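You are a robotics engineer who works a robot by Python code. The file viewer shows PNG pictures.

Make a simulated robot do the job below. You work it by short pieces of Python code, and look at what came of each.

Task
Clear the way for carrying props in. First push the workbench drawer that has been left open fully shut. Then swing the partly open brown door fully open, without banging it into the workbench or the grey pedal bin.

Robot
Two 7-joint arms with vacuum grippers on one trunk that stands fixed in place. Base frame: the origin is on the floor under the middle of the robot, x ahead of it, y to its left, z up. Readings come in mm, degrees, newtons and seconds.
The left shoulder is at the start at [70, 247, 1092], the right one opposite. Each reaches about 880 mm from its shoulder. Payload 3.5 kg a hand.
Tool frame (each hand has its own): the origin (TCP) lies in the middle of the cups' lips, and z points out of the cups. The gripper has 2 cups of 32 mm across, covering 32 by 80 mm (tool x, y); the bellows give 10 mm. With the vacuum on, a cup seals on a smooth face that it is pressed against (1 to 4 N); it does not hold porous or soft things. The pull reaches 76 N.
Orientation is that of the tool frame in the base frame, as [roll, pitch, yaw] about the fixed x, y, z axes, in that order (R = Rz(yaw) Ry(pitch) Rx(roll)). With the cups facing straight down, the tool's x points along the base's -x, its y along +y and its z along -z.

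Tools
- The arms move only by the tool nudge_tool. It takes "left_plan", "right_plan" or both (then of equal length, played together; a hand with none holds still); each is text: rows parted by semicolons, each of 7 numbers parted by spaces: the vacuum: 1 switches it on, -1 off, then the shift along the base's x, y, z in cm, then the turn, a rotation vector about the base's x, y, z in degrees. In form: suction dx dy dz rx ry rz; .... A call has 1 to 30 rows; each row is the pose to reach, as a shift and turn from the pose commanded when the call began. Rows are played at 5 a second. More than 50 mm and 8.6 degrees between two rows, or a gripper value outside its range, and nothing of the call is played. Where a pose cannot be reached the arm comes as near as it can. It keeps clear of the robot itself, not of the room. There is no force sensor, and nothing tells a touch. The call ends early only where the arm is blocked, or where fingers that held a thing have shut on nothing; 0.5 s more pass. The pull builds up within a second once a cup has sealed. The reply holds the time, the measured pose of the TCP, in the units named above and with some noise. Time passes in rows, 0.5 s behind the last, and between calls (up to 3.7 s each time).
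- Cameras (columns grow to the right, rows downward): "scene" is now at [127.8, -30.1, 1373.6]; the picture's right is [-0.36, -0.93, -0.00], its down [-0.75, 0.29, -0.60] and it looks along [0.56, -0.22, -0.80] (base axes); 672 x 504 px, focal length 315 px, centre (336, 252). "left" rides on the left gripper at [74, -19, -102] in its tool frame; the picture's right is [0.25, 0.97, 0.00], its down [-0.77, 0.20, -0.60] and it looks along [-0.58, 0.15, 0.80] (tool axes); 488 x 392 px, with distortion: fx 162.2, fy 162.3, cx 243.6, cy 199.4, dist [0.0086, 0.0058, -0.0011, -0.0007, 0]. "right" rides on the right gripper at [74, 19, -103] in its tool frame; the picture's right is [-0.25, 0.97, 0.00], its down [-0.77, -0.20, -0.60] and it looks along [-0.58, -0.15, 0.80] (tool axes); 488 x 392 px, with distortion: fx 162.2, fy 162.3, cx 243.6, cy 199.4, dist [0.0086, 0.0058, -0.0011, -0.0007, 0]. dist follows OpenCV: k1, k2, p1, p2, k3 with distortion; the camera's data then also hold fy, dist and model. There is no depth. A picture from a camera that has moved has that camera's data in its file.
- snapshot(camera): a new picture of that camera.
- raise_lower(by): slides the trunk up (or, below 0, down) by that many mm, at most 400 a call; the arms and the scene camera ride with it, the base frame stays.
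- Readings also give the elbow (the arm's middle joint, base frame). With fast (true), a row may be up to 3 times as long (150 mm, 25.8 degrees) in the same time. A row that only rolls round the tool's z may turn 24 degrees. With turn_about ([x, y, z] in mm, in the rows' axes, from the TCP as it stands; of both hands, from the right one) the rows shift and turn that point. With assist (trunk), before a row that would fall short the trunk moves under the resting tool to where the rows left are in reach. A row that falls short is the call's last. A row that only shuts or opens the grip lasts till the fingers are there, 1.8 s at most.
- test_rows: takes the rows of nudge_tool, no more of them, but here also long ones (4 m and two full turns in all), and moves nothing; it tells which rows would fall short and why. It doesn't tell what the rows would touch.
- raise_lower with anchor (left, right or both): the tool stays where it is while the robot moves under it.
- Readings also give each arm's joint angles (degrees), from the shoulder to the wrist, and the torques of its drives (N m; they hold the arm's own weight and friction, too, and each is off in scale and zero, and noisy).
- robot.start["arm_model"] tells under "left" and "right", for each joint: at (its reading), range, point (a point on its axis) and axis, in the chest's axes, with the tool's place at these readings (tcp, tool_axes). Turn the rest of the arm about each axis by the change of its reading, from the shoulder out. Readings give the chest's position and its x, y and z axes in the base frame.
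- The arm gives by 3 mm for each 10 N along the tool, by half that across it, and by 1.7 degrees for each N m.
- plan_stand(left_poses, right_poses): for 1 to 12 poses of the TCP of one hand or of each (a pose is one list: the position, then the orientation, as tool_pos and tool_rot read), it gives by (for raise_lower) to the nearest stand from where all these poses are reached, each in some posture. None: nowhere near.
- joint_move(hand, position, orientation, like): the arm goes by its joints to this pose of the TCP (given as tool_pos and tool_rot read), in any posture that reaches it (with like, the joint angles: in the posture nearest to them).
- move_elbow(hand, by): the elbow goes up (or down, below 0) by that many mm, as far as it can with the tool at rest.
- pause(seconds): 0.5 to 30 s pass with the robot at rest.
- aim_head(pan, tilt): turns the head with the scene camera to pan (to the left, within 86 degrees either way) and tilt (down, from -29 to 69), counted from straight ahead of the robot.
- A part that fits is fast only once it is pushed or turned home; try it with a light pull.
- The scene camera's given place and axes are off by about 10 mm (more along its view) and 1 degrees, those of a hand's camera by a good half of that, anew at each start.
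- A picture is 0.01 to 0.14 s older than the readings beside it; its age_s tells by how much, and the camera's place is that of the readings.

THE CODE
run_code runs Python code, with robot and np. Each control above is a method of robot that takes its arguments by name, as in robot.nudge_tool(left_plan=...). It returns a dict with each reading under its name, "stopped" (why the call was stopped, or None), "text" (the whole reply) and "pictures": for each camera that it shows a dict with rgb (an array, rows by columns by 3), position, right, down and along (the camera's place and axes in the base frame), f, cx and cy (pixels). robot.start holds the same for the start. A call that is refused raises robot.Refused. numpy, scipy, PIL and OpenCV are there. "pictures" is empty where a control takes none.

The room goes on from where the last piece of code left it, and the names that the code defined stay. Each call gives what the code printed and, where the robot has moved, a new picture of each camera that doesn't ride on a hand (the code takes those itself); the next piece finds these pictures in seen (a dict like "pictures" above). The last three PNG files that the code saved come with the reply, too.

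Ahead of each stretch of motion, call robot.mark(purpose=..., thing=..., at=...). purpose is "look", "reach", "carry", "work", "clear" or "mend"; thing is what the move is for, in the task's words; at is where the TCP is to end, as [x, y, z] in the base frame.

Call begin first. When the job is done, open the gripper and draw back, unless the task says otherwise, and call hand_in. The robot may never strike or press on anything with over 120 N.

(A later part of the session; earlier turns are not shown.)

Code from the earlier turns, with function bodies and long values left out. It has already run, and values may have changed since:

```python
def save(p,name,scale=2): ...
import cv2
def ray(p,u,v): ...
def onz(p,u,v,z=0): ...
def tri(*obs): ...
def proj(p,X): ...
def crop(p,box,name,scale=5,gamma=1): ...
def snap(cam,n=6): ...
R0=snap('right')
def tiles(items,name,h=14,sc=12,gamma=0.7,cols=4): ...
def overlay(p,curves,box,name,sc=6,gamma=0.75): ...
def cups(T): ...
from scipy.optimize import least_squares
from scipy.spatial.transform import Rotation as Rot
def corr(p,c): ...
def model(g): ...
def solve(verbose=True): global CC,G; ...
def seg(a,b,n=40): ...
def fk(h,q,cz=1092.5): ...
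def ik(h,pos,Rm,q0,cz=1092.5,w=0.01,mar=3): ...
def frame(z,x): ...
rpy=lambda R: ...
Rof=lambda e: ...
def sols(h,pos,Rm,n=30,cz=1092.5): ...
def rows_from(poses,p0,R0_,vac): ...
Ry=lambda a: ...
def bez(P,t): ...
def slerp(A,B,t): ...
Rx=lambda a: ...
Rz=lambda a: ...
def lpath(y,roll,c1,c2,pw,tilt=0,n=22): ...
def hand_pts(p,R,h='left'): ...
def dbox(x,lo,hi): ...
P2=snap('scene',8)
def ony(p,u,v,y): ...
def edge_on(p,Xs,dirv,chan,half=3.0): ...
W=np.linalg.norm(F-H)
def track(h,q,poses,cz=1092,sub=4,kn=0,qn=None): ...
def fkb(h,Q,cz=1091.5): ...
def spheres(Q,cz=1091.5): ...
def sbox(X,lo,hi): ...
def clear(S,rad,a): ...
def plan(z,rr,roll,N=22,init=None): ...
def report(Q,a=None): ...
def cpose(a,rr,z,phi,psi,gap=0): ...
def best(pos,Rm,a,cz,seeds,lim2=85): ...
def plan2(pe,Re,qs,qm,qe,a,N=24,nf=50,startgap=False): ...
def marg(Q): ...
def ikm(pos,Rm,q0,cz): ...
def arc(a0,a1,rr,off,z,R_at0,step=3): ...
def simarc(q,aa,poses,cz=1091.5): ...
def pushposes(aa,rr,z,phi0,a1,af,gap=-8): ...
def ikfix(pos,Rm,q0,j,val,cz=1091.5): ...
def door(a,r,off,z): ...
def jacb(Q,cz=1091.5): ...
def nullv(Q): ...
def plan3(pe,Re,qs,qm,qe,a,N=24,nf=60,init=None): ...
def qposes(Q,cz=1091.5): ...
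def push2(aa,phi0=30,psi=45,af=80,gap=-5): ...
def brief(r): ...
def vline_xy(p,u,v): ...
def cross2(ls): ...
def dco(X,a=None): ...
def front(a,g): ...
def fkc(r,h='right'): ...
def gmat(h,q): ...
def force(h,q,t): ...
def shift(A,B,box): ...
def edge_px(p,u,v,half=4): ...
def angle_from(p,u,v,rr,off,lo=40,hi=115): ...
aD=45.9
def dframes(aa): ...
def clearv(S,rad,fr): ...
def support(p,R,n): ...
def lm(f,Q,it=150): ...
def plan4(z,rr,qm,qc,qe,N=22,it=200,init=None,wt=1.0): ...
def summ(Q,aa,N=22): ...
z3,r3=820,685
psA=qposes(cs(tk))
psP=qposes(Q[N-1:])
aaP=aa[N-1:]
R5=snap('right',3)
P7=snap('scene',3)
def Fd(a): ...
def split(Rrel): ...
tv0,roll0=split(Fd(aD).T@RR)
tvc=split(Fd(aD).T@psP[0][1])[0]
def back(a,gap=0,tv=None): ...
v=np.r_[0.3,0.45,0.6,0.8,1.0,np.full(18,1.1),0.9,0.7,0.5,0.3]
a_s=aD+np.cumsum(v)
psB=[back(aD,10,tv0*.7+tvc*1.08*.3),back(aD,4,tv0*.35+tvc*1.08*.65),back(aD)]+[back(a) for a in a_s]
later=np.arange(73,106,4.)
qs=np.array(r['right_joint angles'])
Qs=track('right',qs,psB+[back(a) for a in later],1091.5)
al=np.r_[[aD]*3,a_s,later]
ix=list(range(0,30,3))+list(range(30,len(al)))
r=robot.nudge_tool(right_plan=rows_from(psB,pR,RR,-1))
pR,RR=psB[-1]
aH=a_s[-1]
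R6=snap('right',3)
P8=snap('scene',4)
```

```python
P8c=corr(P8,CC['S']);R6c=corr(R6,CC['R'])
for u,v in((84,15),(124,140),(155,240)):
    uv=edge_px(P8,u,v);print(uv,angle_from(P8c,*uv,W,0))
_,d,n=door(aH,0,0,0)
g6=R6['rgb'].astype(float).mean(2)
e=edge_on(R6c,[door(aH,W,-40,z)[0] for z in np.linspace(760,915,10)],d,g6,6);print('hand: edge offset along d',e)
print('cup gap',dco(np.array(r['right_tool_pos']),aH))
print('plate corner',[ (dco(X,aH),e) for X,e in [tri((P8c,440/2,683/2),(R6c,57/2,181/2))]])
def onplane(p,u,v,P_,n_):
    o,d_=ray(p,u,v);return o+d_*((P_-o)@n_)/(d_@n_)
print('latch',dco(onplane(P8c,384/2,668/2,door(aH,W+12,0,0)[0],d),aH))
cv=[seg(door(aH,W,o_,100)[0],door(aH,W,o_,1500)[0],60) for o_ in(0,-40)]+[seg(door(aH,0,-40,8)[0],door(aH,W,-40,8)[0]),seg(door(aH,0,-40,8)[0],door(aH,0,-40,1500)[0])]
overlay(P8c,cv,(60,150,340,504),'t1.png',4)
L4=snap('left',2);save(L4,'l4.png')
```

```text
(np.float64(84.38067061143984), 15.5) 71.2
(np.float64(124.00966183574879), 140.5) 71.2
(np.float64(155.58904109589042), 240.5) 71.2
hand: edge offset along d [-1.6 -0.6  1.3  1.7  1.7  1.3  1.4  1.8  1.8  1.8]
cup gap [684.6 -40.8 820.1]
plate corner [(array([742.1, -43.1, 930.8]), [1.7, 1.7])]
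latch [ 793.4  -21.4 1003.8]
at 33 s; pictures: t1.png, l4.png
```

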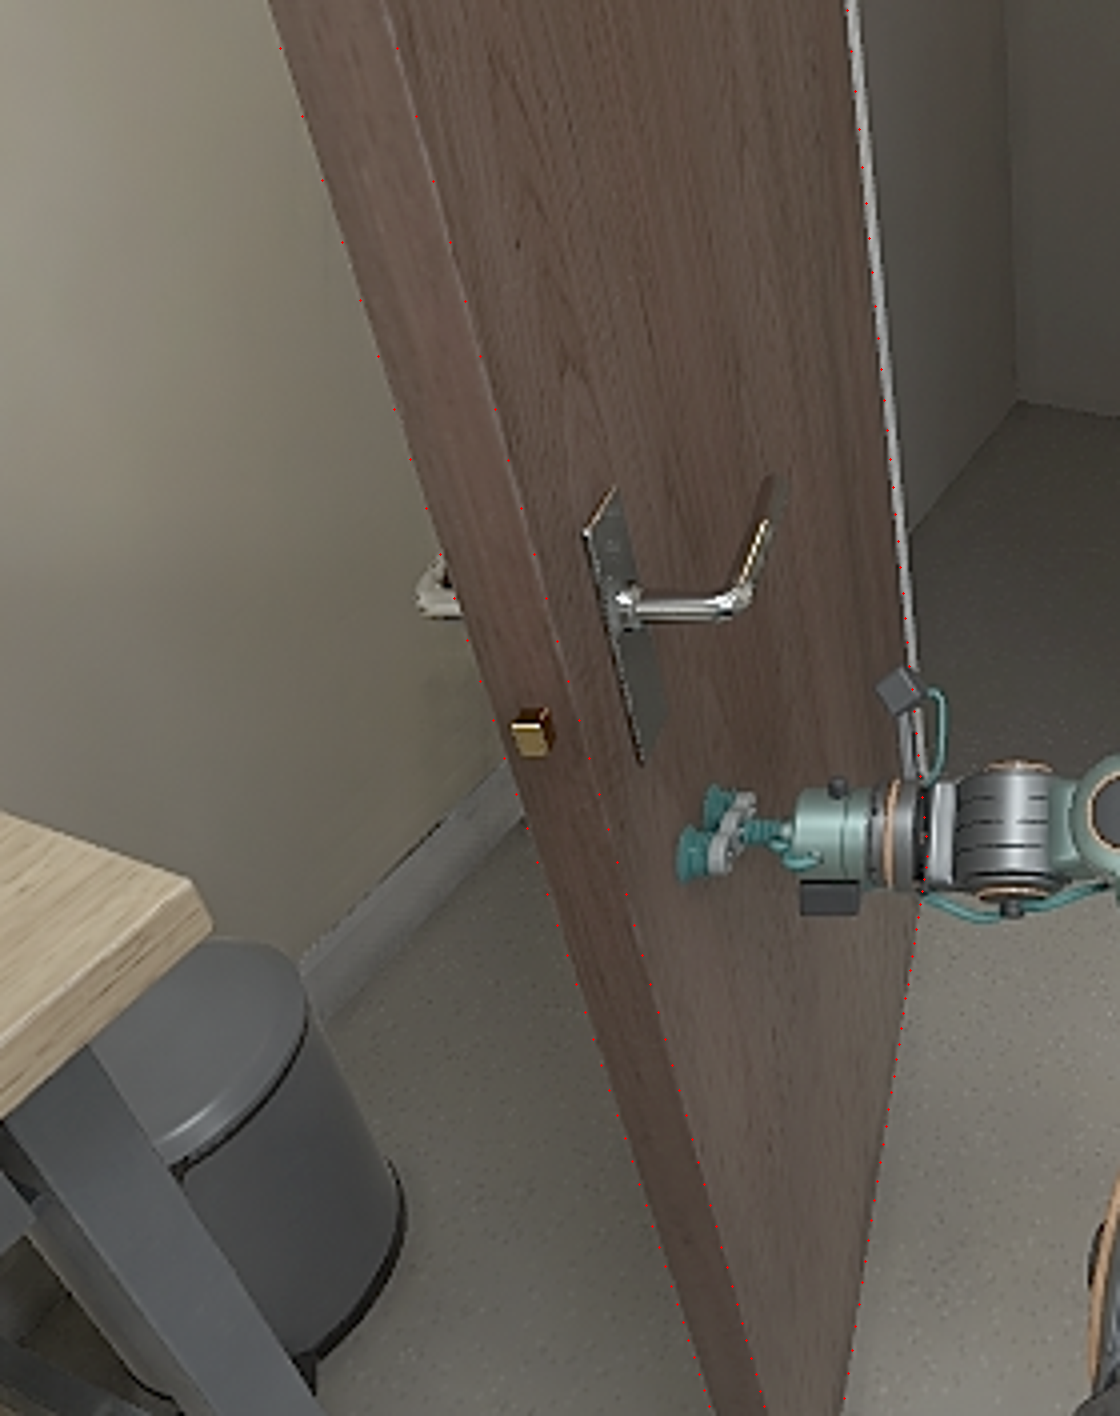

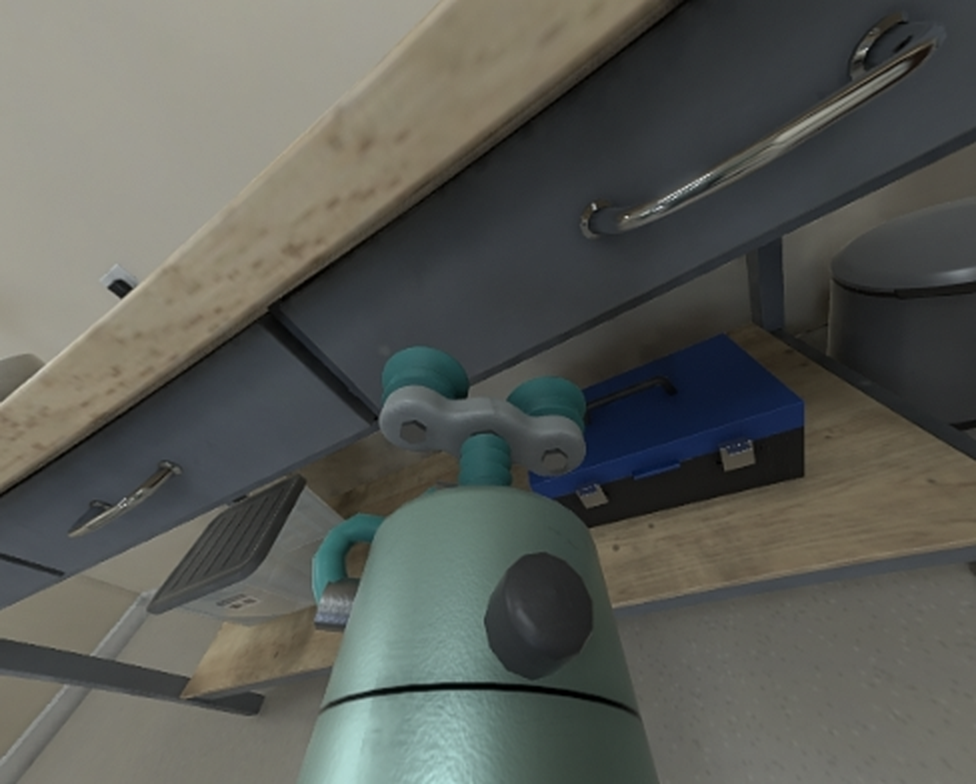

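```python
def back2(a,gap=0):
    return back(a,gap,np.array([max(a-91,0)*0.9,0]))
al=np.arange(73,106,2.);Qs=track('right',np.array(r['right_joint angles']),[back2(a) for a in al],1091.5);report(Qs[5:],al[5:])
print(robot.test_rows(right_plan=rows_from([back2(a) for a in al],pR,RR,-1))['text'])
robot.mark(purpose='look',thing='brown door, workbench and grey pedal bin',at=pR.round().tolist())
robot.aim_head(pan=-32,tilt=50)
P9=snap('scene',4)
v=np.r_[0.3,0.6,0.9,np.full(8,1.1),0.9,0.7,0.5,0.35,0.2];a_s=aH+np.cumsum(v);print(a_s[-1])
ps=[back2(a) for a in a_s]
robot.mark(purpose='work',thing='brown door',at=ps[-1][0].round().tolist())
r=robot.nudge_tool(right_plan=rows_from(ps,pR,RR,-1));brief(r);pR,RR=ps[-1];aH=a_s[-1]
def bell(p):
    t=cv2.cvtColor(R6['rgb'],cv2.COLOR_RGB2GRAY)[190:220,262:297];im=cv2.cvtColor(p['rgb'],cv2.COLOR_RGB2GRAY)[184:245,256:312]
    s=cv2.matchTemplate(im,t,cv2.TM_CCOEFF_NORMED);j,i=np.unravel_index(s.argmax(),s.shape);return int(j)-6,round(float(s.max()),2)
R7=snap('right',3);P10=snap('scene',4);save(R7,'r7.png');save(P10,'s10.png')
print('bellows px',bell(R7),dco(np.array(r['right_tool_pos']),aH),force('right',r['right_joint angles'],r['right_joint torques'])[1])
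```

```text
1 [   8.   17. -146.   92.   43.    7.   37.] [ 615. -474.  820.] [ 1.   0.1 -0. ] elb [ 141. -368.  762.] cl -5 37 84 95
2 [  12.   14. -146.   89.   41.   10.   33.] [ 638. -470.  820.] [ 1.   0.1 -0. ] elb [ 165. -351.  762.] cl -5 37 84 81
3 [  16.   12. -146.   86.   39.   12.   28.] [ 662. -467.  820.] [ 1.   0.1 -0. ] elb [ 189. -337.  765.] cl -5 37 84 73
4 [  20.   10. -146.   82.   37.   13.   23.] [ 686. -465.  820.] [ 1.  0. -0.] elb [ 211. -324.  771.] cl -5 37 84 70
5 [  23.    8. -146.   78.   34.   14.   19.] [ 710. -463.  820.] [ 1. -0. -0.] elb [ 233. -313.  779.] cl -5 37 84 64
6 [  27.    8. -146.   73.   33.   13.   15.] [ 733. -462.  820.] [ 1. -0. -0.] elb [ 253. -312.  791.] cl -5 38 84 59
7 [  31.    8. -146.   67.   32.   12.   12.] [ 756. -462.  820.] [ 1. -0. -0.] elb [ 273. -314.  804.] cl -4 39 83 59
8 [  35.    9. -146.   60.   31.   10.    9.] [ 778. -463.  820.] [ 1. -0. -0.] elb [ 293. -317.  820.] cl -3 40 83 57
9 [  40.   10. -146.   51.   30.    7.    5.] [ 801. -464.  820.] [ 1. -0. -0.] elb [ 314. -324.  840.] cl -3 41 83 54
10 [  45.   12. -146.   41.   29.    4.    1.] [ 824. -466.  820.] [ 1. -0. -0.] elb [ 335. -335.  866.] cl -2 42 83 50
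11 [  54.   15. -146.   23.   28.   -3.   -5.] [ 846. -469.  820.] [ 1. -0. -0.] elb [ 360. -358.  912.] cl -2 43 83 51
12 [  59.   16. -146.   15.   25.   -5.   -8.] [ 859. -469.  825.] [ 1.  -0.1 -0. ] elb [ 372. -363.  938.] cl 11 55 80 45
right hand would fall short: row 17 (row 17: the arm is stretched; short by 21.0 mm and 0.0 degrees; the last pose is in reach with the trunk moved by -50.0 mm; with assist the robot looks for a place from which the rows are in reach)
84.5
{'stopped': None, 'time': 38.4, 'right_tool_pos': [634.5, -470.7, 818.6], 'right_tool_rot': [-88.8, -72.4, -85.5], 'right_joint angles': [22.4, 2.6, -125.3, 86.5, 60.8, 19.9, 19.4], 'right_joint torques': [13.98, 5.82, -2.61, 8.2, -0.27, -0.89, -0.23], 'right_elbow': [221.0, -287.3, 768.7], 'chest position': [0.4, 0.3, 1091.7]}
bellows px (0, 0.98) [685.2 -39.  818.6] [ 1.4 -0.1  1. ]
at 38 s; pictures: scene, r7.png, s10.png
```

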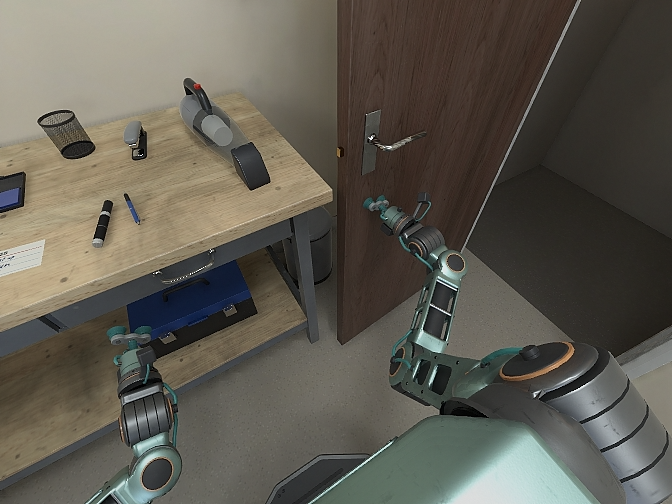

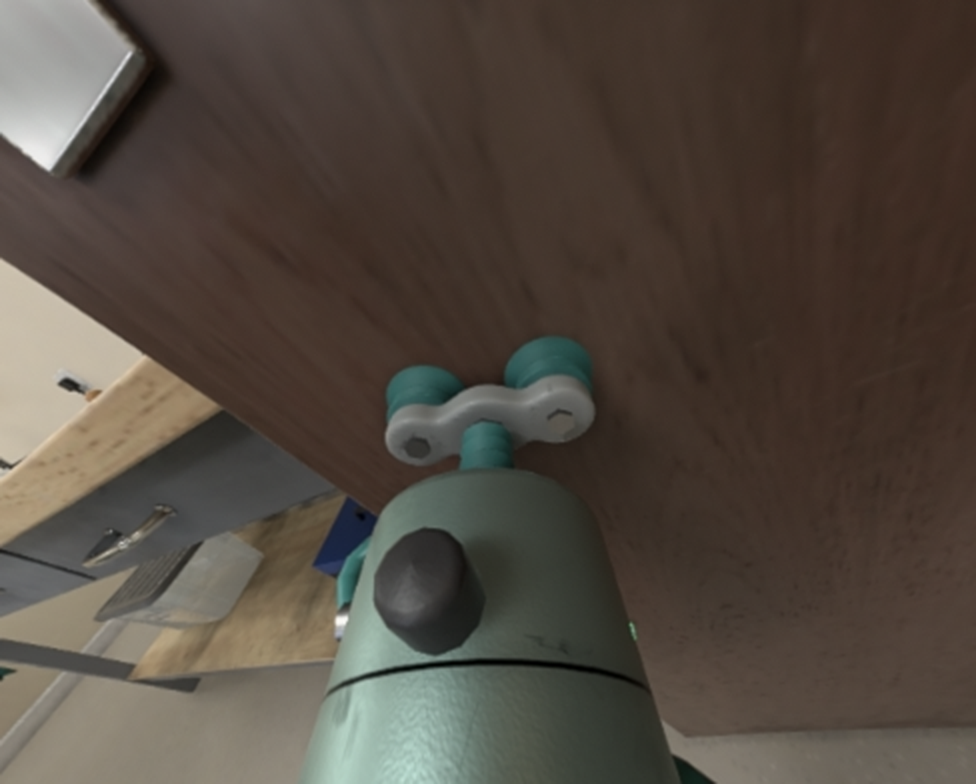

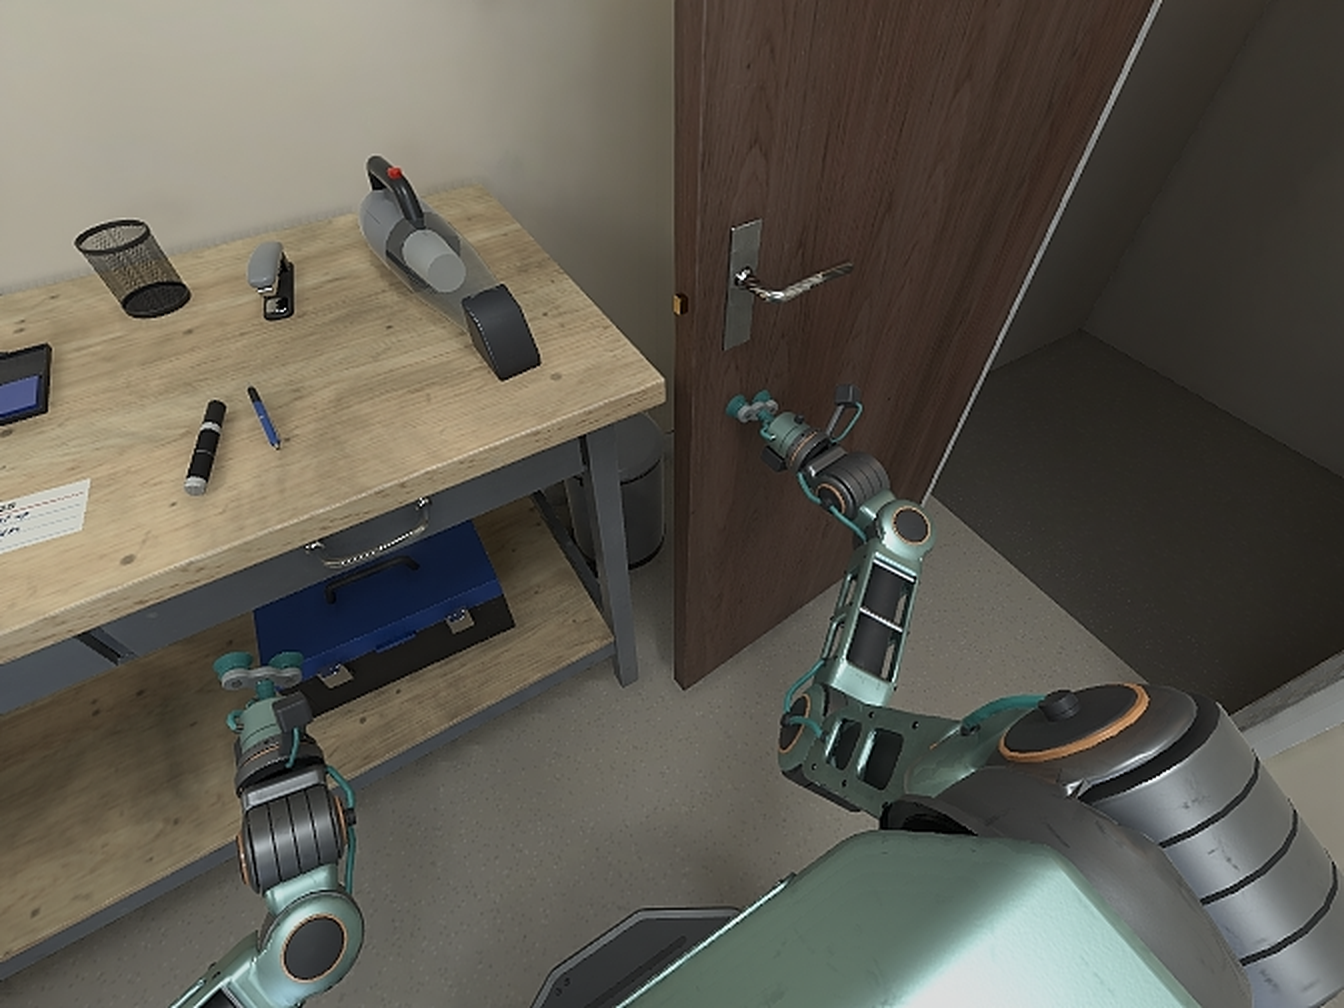

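```python
def door_angle(p,guess):
    pc=corr(p,CC['S']);_,d,n=door(guess,0,0,0)
    e=edge_on(pc,[door(guess,rr,-40,8)[0] for rr in np.linspace(520,750,14)],n,p['rgb'].astype(float)[...,1],6)
    return round(guess+float(np.degrees(np.median(e/np.linspace(520,750,14)))),2)
print('now',door_angle(P10,aH))
def armcl(r):
    S,rad,_,_,_=spheres(np.array(r['right_joint angles'])[None],r['chest position'][2]);return clear(S[0],rad,aH)[2].min().round()
def stroke(a_to,fn=back2):
    global r,pR,RR,aH,Rl,Pl
    ps=[fn(aH+(a_to-aH)*s_) for s_ in(.2,.45,.7,.88,1)]
    robot.mark(purpose='work',thing='brown door',at=ps[-1][0].round().tolist())
    r=robot.nudge_tool(right_plan=rows_from(ps,pR,RR,-1));pR,RR=ps[-1];aH=a_to
    Rl=snap('right',2);Pl=snap('scene',3);b=bell(Rl);f=force('right',r['right_joint angles'],r['right_joint torques'])[1]
    print(a_to,r['stopped'],'door',door_angle(Pl,aH),'bell',b,'F',f,'err',np.array(r['right_tool_pos'])-pR,'benchcl',armcl(r),r['right_joint angles'],r['chest position'])
    return b[0]>=2 or f[2]>14 or r['stopped'] or armcl(r)<35
for a in(86.8,89,91,93,95):
    if stroke(a): break
save(Rl,'r8.png')
```

```text
now 84.48
86.8 None door 86.95 bell (0, 0.98) F [ 1.7 -0.5 -0.6] err [ 0.4  1.3 -0.2] benchcl 72.0 [25.2, 0.9, -126.7, 83.9, 55.2, 21.6, 14.8] [0.3, 0.4, 1091.7]
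89 None door 89.15 bell (0, 0.97) F [ 1.7 -1.   0.5] err [-1.3 -0.3 -2.1] benchcl 69.0 [29.4, -1.2, -125.2, 79.9, 51.5, 23.3, 7.9] [0.3, 0.5, 1091.4]
91 None door 90.9 bell (0, 0.96) F [ 1.3 -1.1  0.7] err [-1.2  1.3  1.4] benchcl 63.0 [32.7, -2.5, -124.8, 76.1, 47.0, 23.4, 2.2] [0.4, 0.4, 1091.8]
93 None door 92.92 bell (0, 0.96) F [ 2.  -1.6 -3.8] err [-1.2  0.1 -0.4] benchcl 59.0 [35.3, -1.5, -125.8, 70.7, 43.8, 21.9, -1.3] [1.2, 0.6, 1091.0]
95 None door 94.88 bell (1, 0.93) F [ 1.7 -1.9 -4.5] err [-0.3 -0.3  0.8] benchcl 59.0 [39.4, -1.0, -123.8, 64.4, 42.4, 21.7, -6.8] [1.1, 0.5, 1090.8]
at 46 s; pictures: scene, r8.png
```

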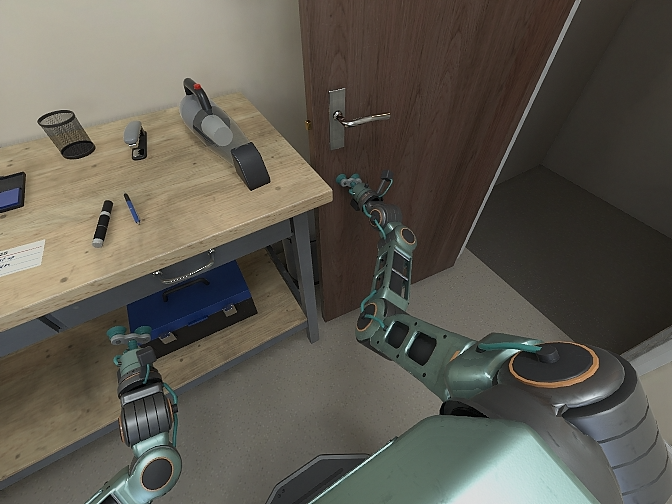

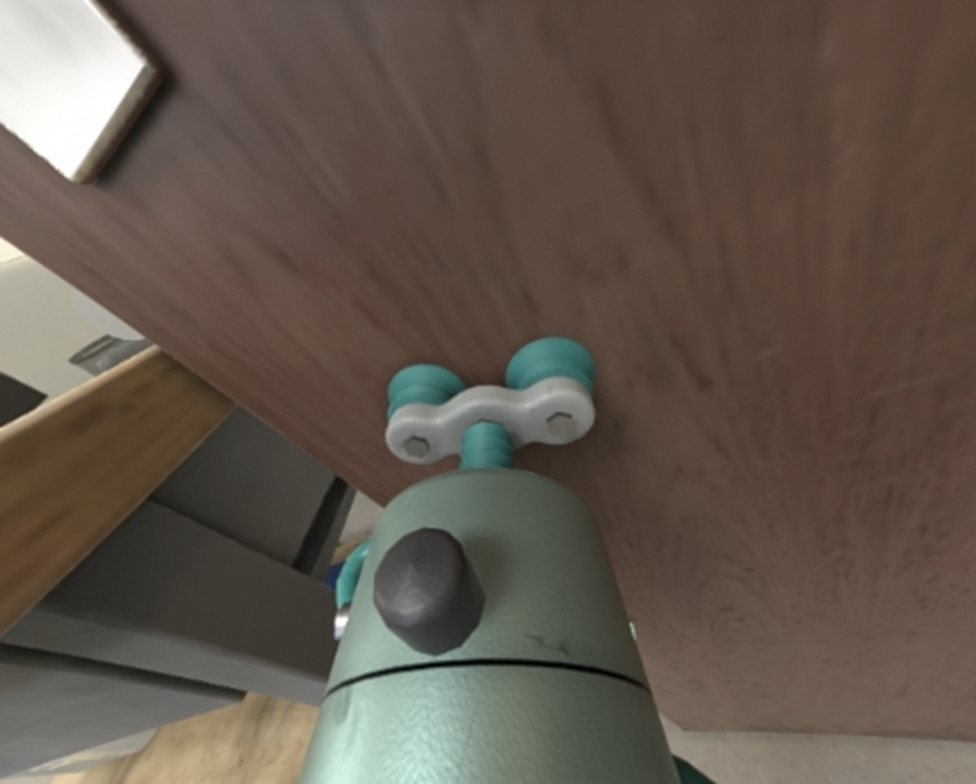

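```python
Rc=corr(R0,CC['R']);P2c=corr(P2,CC['S']);P9c=corr(P9,CC['S'])
pts=[onz(Rc,220+a/7,90+b/7,3) for a,b in[(184,620),(186,590),(200,555),(240,519),(300,513)]]+[onz(P2c,270+a/10,180+b/10,2) for a,b in[(580,725),(610,785),(835,861),(880,857),(940,832),(990,785),(1020,730),(1028,695)]]+[onz(P8c,60+a/4,150+b/4,2) for a,b in[(407,1225),(395,1275),(360,1325),(320,1357)]]
q=np.array(pts);s=least_squares(lambda c:np.hypot(q[:,0]-c[0],q[:,1]-c[1])-c[2],[1100,-450,100]);print('base',s.x,s.fun);BIN=s.x
ped=[onz(Rc,220+a/7,90+b/7,z) for a,b,z in[(328,492,20),(384,520,20),(310,515,20)]]+[onz(P8c,60+316/4,150+1392/4,20),onz(P8c,60+316/4,150+1360/4,20)];print(np.array(ped))
for a in(95,98,100,102,104,105,106,108):
    dist=lambda X:sbox(dco(np.r_[X[:2],100],a),[0,-40,0],[W+1.5,0,2000])
    print(a,'bin',round(dist(BIN)-BIN[2]),'pedal',[round(dist(x)) for x in ped])
crop(P9,(270,200,350,300),'t1.png',10,0.55)
```

```text
base [1110.6 -466.7  126.9] [ 1.7  0.5  4.1 10.2  5.9  0.   0.7 -5.4 -2.7 -2.7 -4.6 -3.6 -1.7 -0.5
  2.9  0.9 -5.5]
[[ 960.3 -381.1   20. ]
 [1013.8 -320.    20. ]
 [ 984.4 -407.4   20. ]
 [ 965.6 -394.5   20. ]
 [ 987.6 -414.7   20. ]]
95 bin 184 pedal [153, 212, 180, 160, 184]
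98 bin 146 pedal [112, 174, 140, 119, 144]
100 bin 121 pedal [85, 150, 113, 92, 117]
102 bin 95 pedal [58, 128, 86, 65, 90]
104 bin 69 pedal [32, 109, 59, 37, 64]
105 bin 55 pedal [21, 101, 45, 24, 50]
106 bin 42 pedal [15, 95, 32, 10, 37]
108 bin 16 pedal [14, 89, 4, 3, 10]
at 46 s; pictures: t1.png
```

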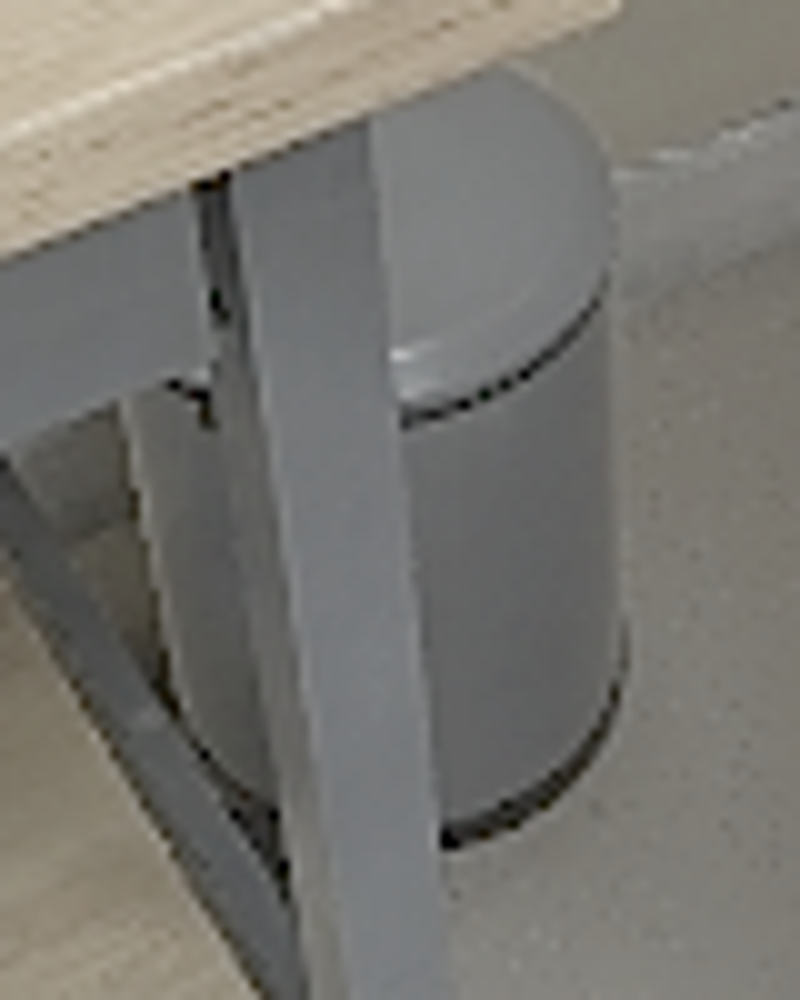

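```python
print(robot.test_rows(right_plan=rows_from([back2(a) for a in(97,99,101,102,103,104,105)],pR,RR,-1))['text'])
for a in(97,99,101):
    if stroke(a): break
save(Rl,'r8.png')
```

```text
right hand would fall short: row 6, 7 (row 6: the arm is stretched; short by 9.0 mm and 0.0 degrees; the last pose is in reach with the trunk moved by -50.0 mm; with assist the robot looks for a place from which the rows are in reach)
97 None door 96.77 bell (2, 0.92) F [ 2.1 -2.  -4.6] err [ 0.9 -0.6  0.1] benchcl 57.0 [42.3, 0.7, -124.6, 57.5, 39.3, 19.1, -10.3] [1.2, 0.6, 1090.8]
at 47 s; pictures: scene, r8.png
```

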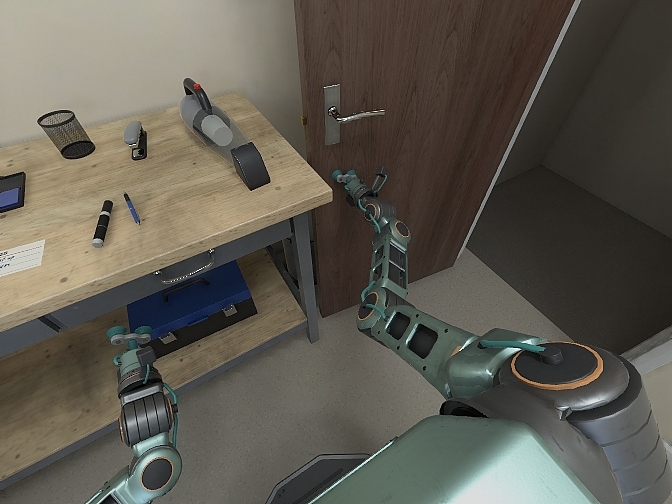

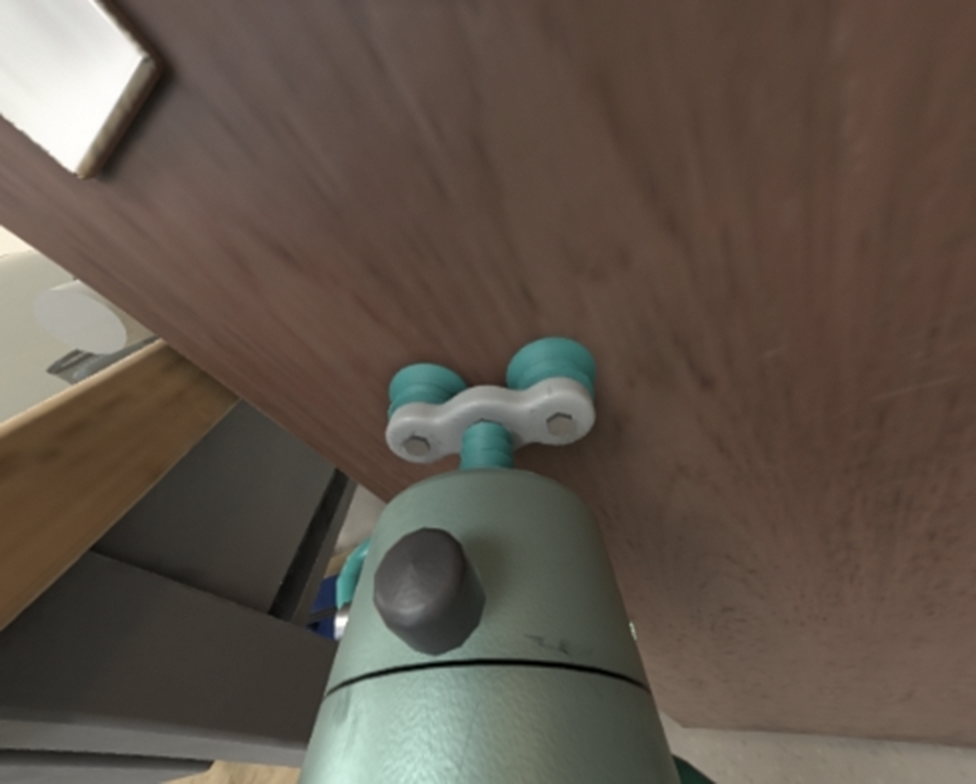

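```python
def bell(p):
    a=cv2.cvtColor(R6['rgb'],cv2.COLOR_RGB2GRAY);b=cv2.cvtColor(p['rgb'],cv2.COLOR_RGB2GRAY);o=[]
    for y0,y1,x0,x1 in((190,220,262,297),(203,232,193,226)):
        s=cv2.matchTemplate(b[y0-6:y1+25,x0-12:x1+12],a[y0:y1,x0:x1],cv2.TM_CCOEFF_NORMED);o.append(int(np.unravel_index(s.argmax(),s.shape)[0])-6)
    return float(np.mean(o)),o
print(bell(Rl))
for a in(99,101,103):
    if stroke(a): break
save(Rl,'r8.png')
```

```text
(0.5, [2, -1])
99 None door 98.98 bell (0.5, [1, 0]) F [ 2.3 -2.  -5. ] err [ 1.1  1.3 -1.1] benchcl 53.0 [46.7, 2.5, -122.2, 48.8, 37.8, 17.6, -16.5] [1.1, 0.5, 1090.7]
101 None door 100.26 bell (6.5, [10, 3]) F [ 2.2 -2.5 -2.2] err [0.6 0.  0.7] benchcl 51.0 [50.3, 6.2, -123.2, 38.3, 35.5, 13.5, -20.1] [0.7, 0.5, 1090.7]
at 50 s; pictures: scene, r8.png
```

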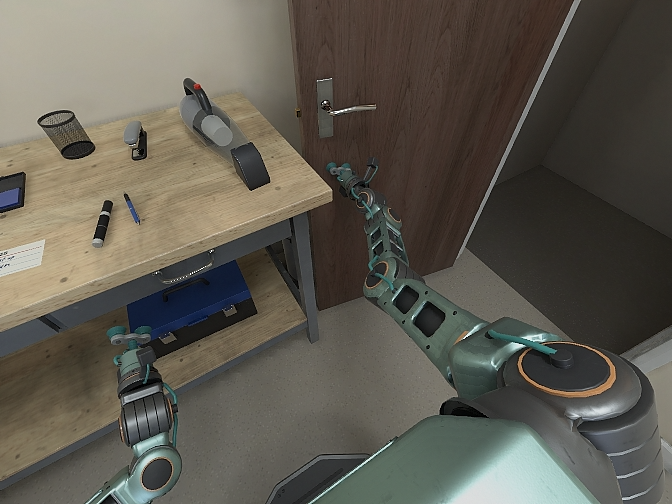

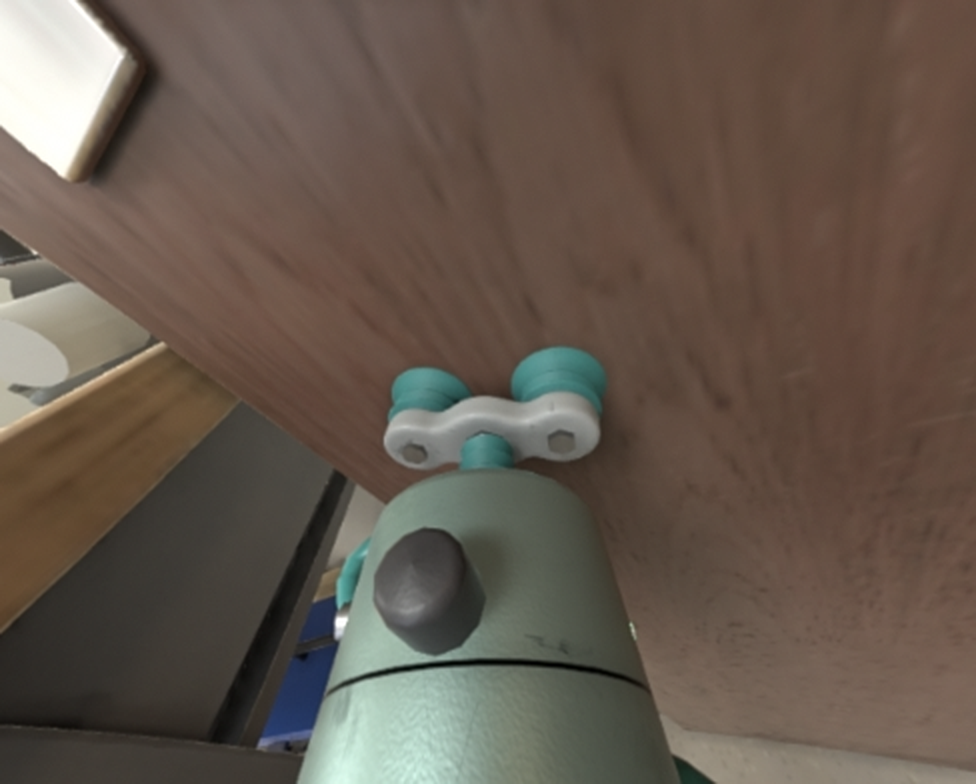

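```python
Pprev=Pl
ps=[back2(a) for a in(101.3,101.6)]
robot.mark(purpose='work',thing='brown door',at=ps[-1][0].round().tolist())
r=robot.nudge_tool(right_plan=rows_from(ps,pR,RR,-1));pR,RR=ps[-1];aH=100.2;brief(r)
Rl=snap('right',2);Pl=snap('scene',4)
print(door_angle(Pprev,100.2),door_angle(Pl,100.2),bell(Rl),force('right',r['right_joint angles'],r['right_joint torques'])[1],np.array(r['right_tool_pos'])-pR,shift(Pprev,Pl,(305,70,385,140)))
psR=[(pR+np.array([-dx,-dx*0.04,0]),RR) for dx in(6,16,40,80,125,165,195,210)]
print(robot.test_rows(right_plan=rows_from(psR,pR,RR,-1))['text']);report(track('right',np.array(r['right_joint angles']),psR,1091),[100.2]*8)
```

```text
{'stopped': None, 'time': 50.3, 'right_tool_pos': [827.7, -465.9, 820.1], 'right_tool_rot': [-89.1, -72.4, -92.7], 'right_joint angles': [51.4, 7.4, -123.4, 35.0, 35.0, 12.0, -21.1], 'right_joint torques': [25.27, 5.06, -3.62, 7.87, 0.53, -1.03, -0.29], 'right_elbow': [353.3, -318.4, 885.8], 'chest position': [0.6, 0.5, 1091.3]}
100.04 100.03 (12.0, [16, 8]) [3.6 0.5 4.3] [-2.9  1.3  0.1] [0.25, 0.14000000059604645]
every row is in reach
1 [  51.    6. -123.   38.   35.   13.  -20.] [ 825. -467.  821.] [ 1. -0. -0.] elb [ 353. -312.  882.] cl -13 32 79 51
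2 [  49.    5. -123.   43.   36.   16.  -19.] [ 815. -468.  821.] [ 1. -0. -0.] elb [ 348. -302.  872.] cl -3 42 83 53
3 [  46.    2. -121.   53.   39.   20.  -15.] [ 791. -469.  821.] [ 1. -0. -0.] elb [ 336. -283.  854.] cl 21 65 93 59
4 [  41.   -2. -119.   65.   44.   25.  -10.] [ 751. -470.  821.] [ 1. -0. -0.] elb [ 317. -260.  832.] cl 60 104 118 66
5 [  37.   -5. -116.   76.   50.   28.   -4.] [ 706. -472.  821.] [ 1. -0. -0.] elb [ 296. -243.  813.] cl 104 148 152 72
6 [  33.   -7. -114.   84.   56.   30.    2.] [ 666. -474.  821.] [ 1. -0. -0.] elb [ 278. -233.  800.] cl 143 187 177 78
7 [  31.   -8. -112.   89.   61.   30.    7.] [ 636. -475.  821.] [ 1. -0. -0.] elb [ 264. -228.  791.] cl 172 217 193 84
8 [  30.   -8. -111.   92.   63.   30.    9.] [ 621. -476.  821.] [ 1. -0. -0.] elb [ 257. -226.  786.] cl 187 231 202 90
at 50 s; pictures: scene
```

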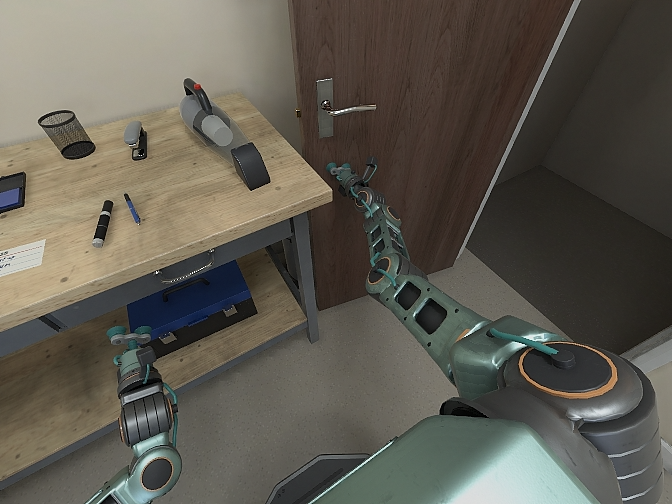

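```python
robot.mark(purpose='clear',thing='brown door',at=psR[-1][0].round().tolist())
r=robot.nudge_tool(right_plan=rows_from(psR,pR,RR,-1));pR,RR=psR[-1];print(r['text'])
Pf=snap('scene',6);Rf=snap('right',3);Lf=snap('left',3)
print('door',door_angle(Pf,100.0),shift(Pl,Pf,(305,70,385,140)))
print('bench things',[shift(P9,Pf,b) for b in[(170,70,280,195),(30,100,160,170),(85,185,150,255),(145,245,225,290)]])
Pfc=corr(Pf,CC['S']);a=Pf['rgb'].astype(float);ch=a[...,0]-a[...,2]
for ys in(np.linspace(330,400,8),np.linspace(240,295,8),np.linspace(-165,-130,6)):
    print('drawer edge',ys[0],707+np.median(edge_on(Pfc,[np.array([707,y,G['dz0']]) for y in ys],np.array([1.,0,0]),ch)))
print('bin',shift(L4,Lf,(405,90,488,220)))
save(Pf,'sf.png');save(Rf,'rf.png');save(Lf,'lf.png')
```

```text
time: 52.4
left_tool_pos: [586.4, 170.2, 792.4]
left_tool_rot: [-89.9, -45.2, -90.0]
left_joint angles: [28.1, 32.5, 104.2, 105.3, -66.6, 30.3, -24.3]
left_joint torques: [11.74, 3.24, 5.08, 7.26, -0.75, -0.72, 0.03]
left_elbow: [226.4, 411.8, 815.3]
right_tool_pos: [621.3, -475.0, 820.0]
right_tool_rot: [-89.7, -72.4, -92.1]
right_joint angles: [29.3, -7.8, -111.1, 91.5, 63.2, 29.3, 9.2]
right_joint torques: [13.73, 3.0, -5.01, 7.75, 0.23, -0.95, -0.13]
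right_elbow: [255.1, -227.4, 785.6]
right joints allow a turn about the tool's z of: [180.0, -200.0]
trunk travel left (down, up): [-588.0, 252.0]
chest position: [-0.3, 0.4, 1092.0]
chest axes: [[1.0, 0.0, -0.0002], [0.0, 1.0, 0.0001], [0.0002, -0.0001, 1.0]]
head pan, tilt: [-32.0, 49.9]
door 100.04 [0.15000000596046448, 0.03999999910593033]
bench things [[-0.019999999552965164, -0.05999999865889549], [0.12999999523162842, 0.019999999552965164], [0.15000000596046448, -0.029999999329447746], [0.23999999463558197, -0.09000000357627869]]
drawer edge 330.0 707.758346259238
drawer edge 240.0 707.6997839275845
drawer edge -165.0 708.3633550449251
bin [-0.30000001192092896, -0.47999998927116394]
at 52 s; pictures: scene, sf.png, rf.png, lf.png
```

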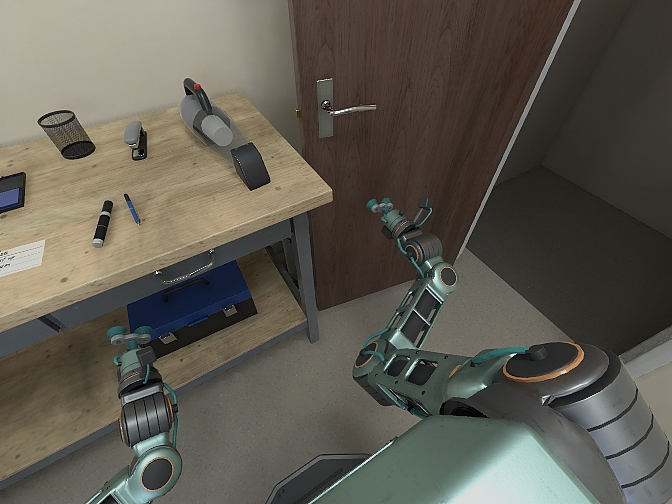

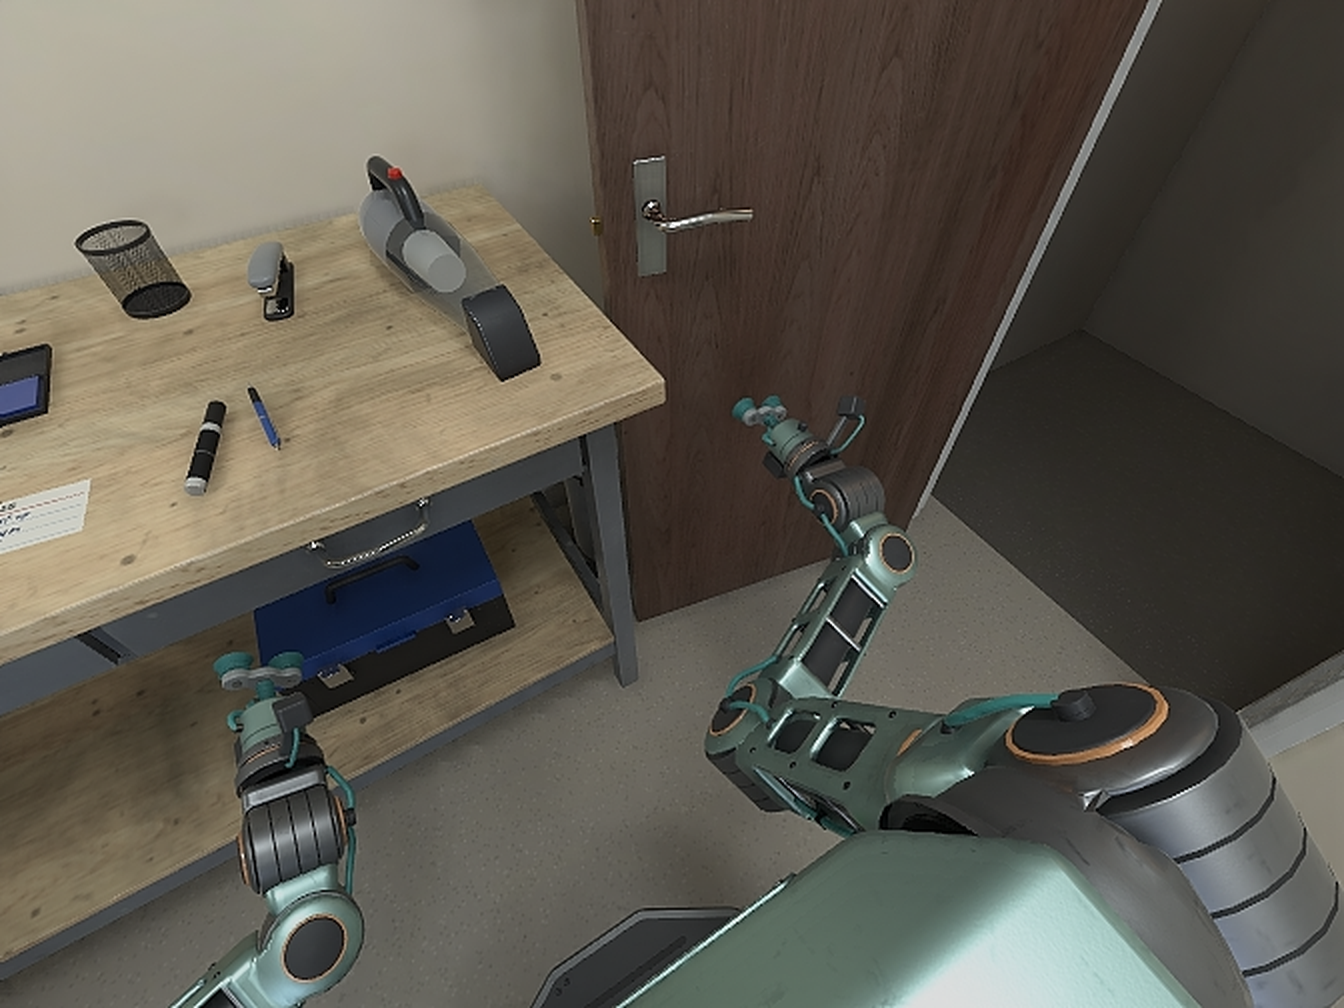

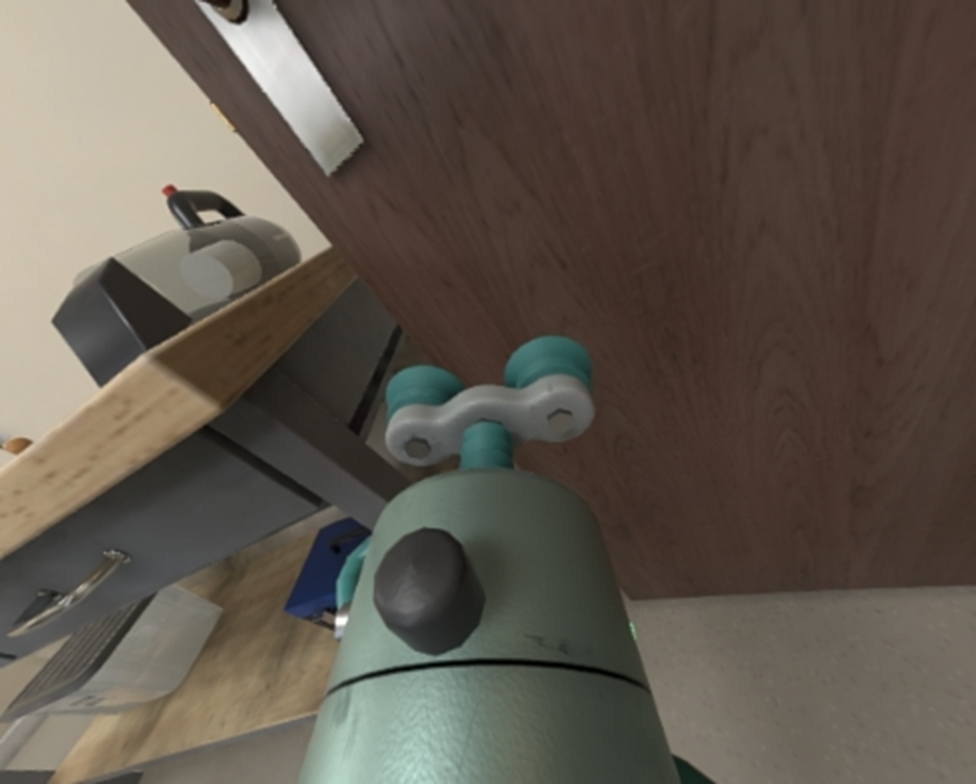

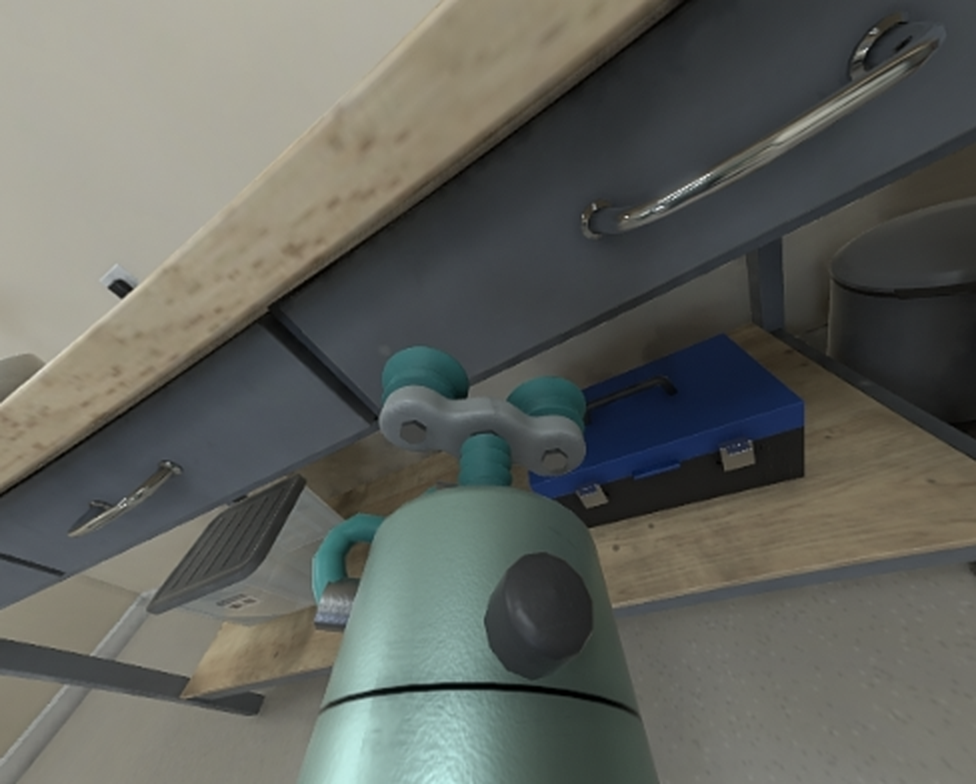

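Request:
hand_in()

```text
Handed in.
```

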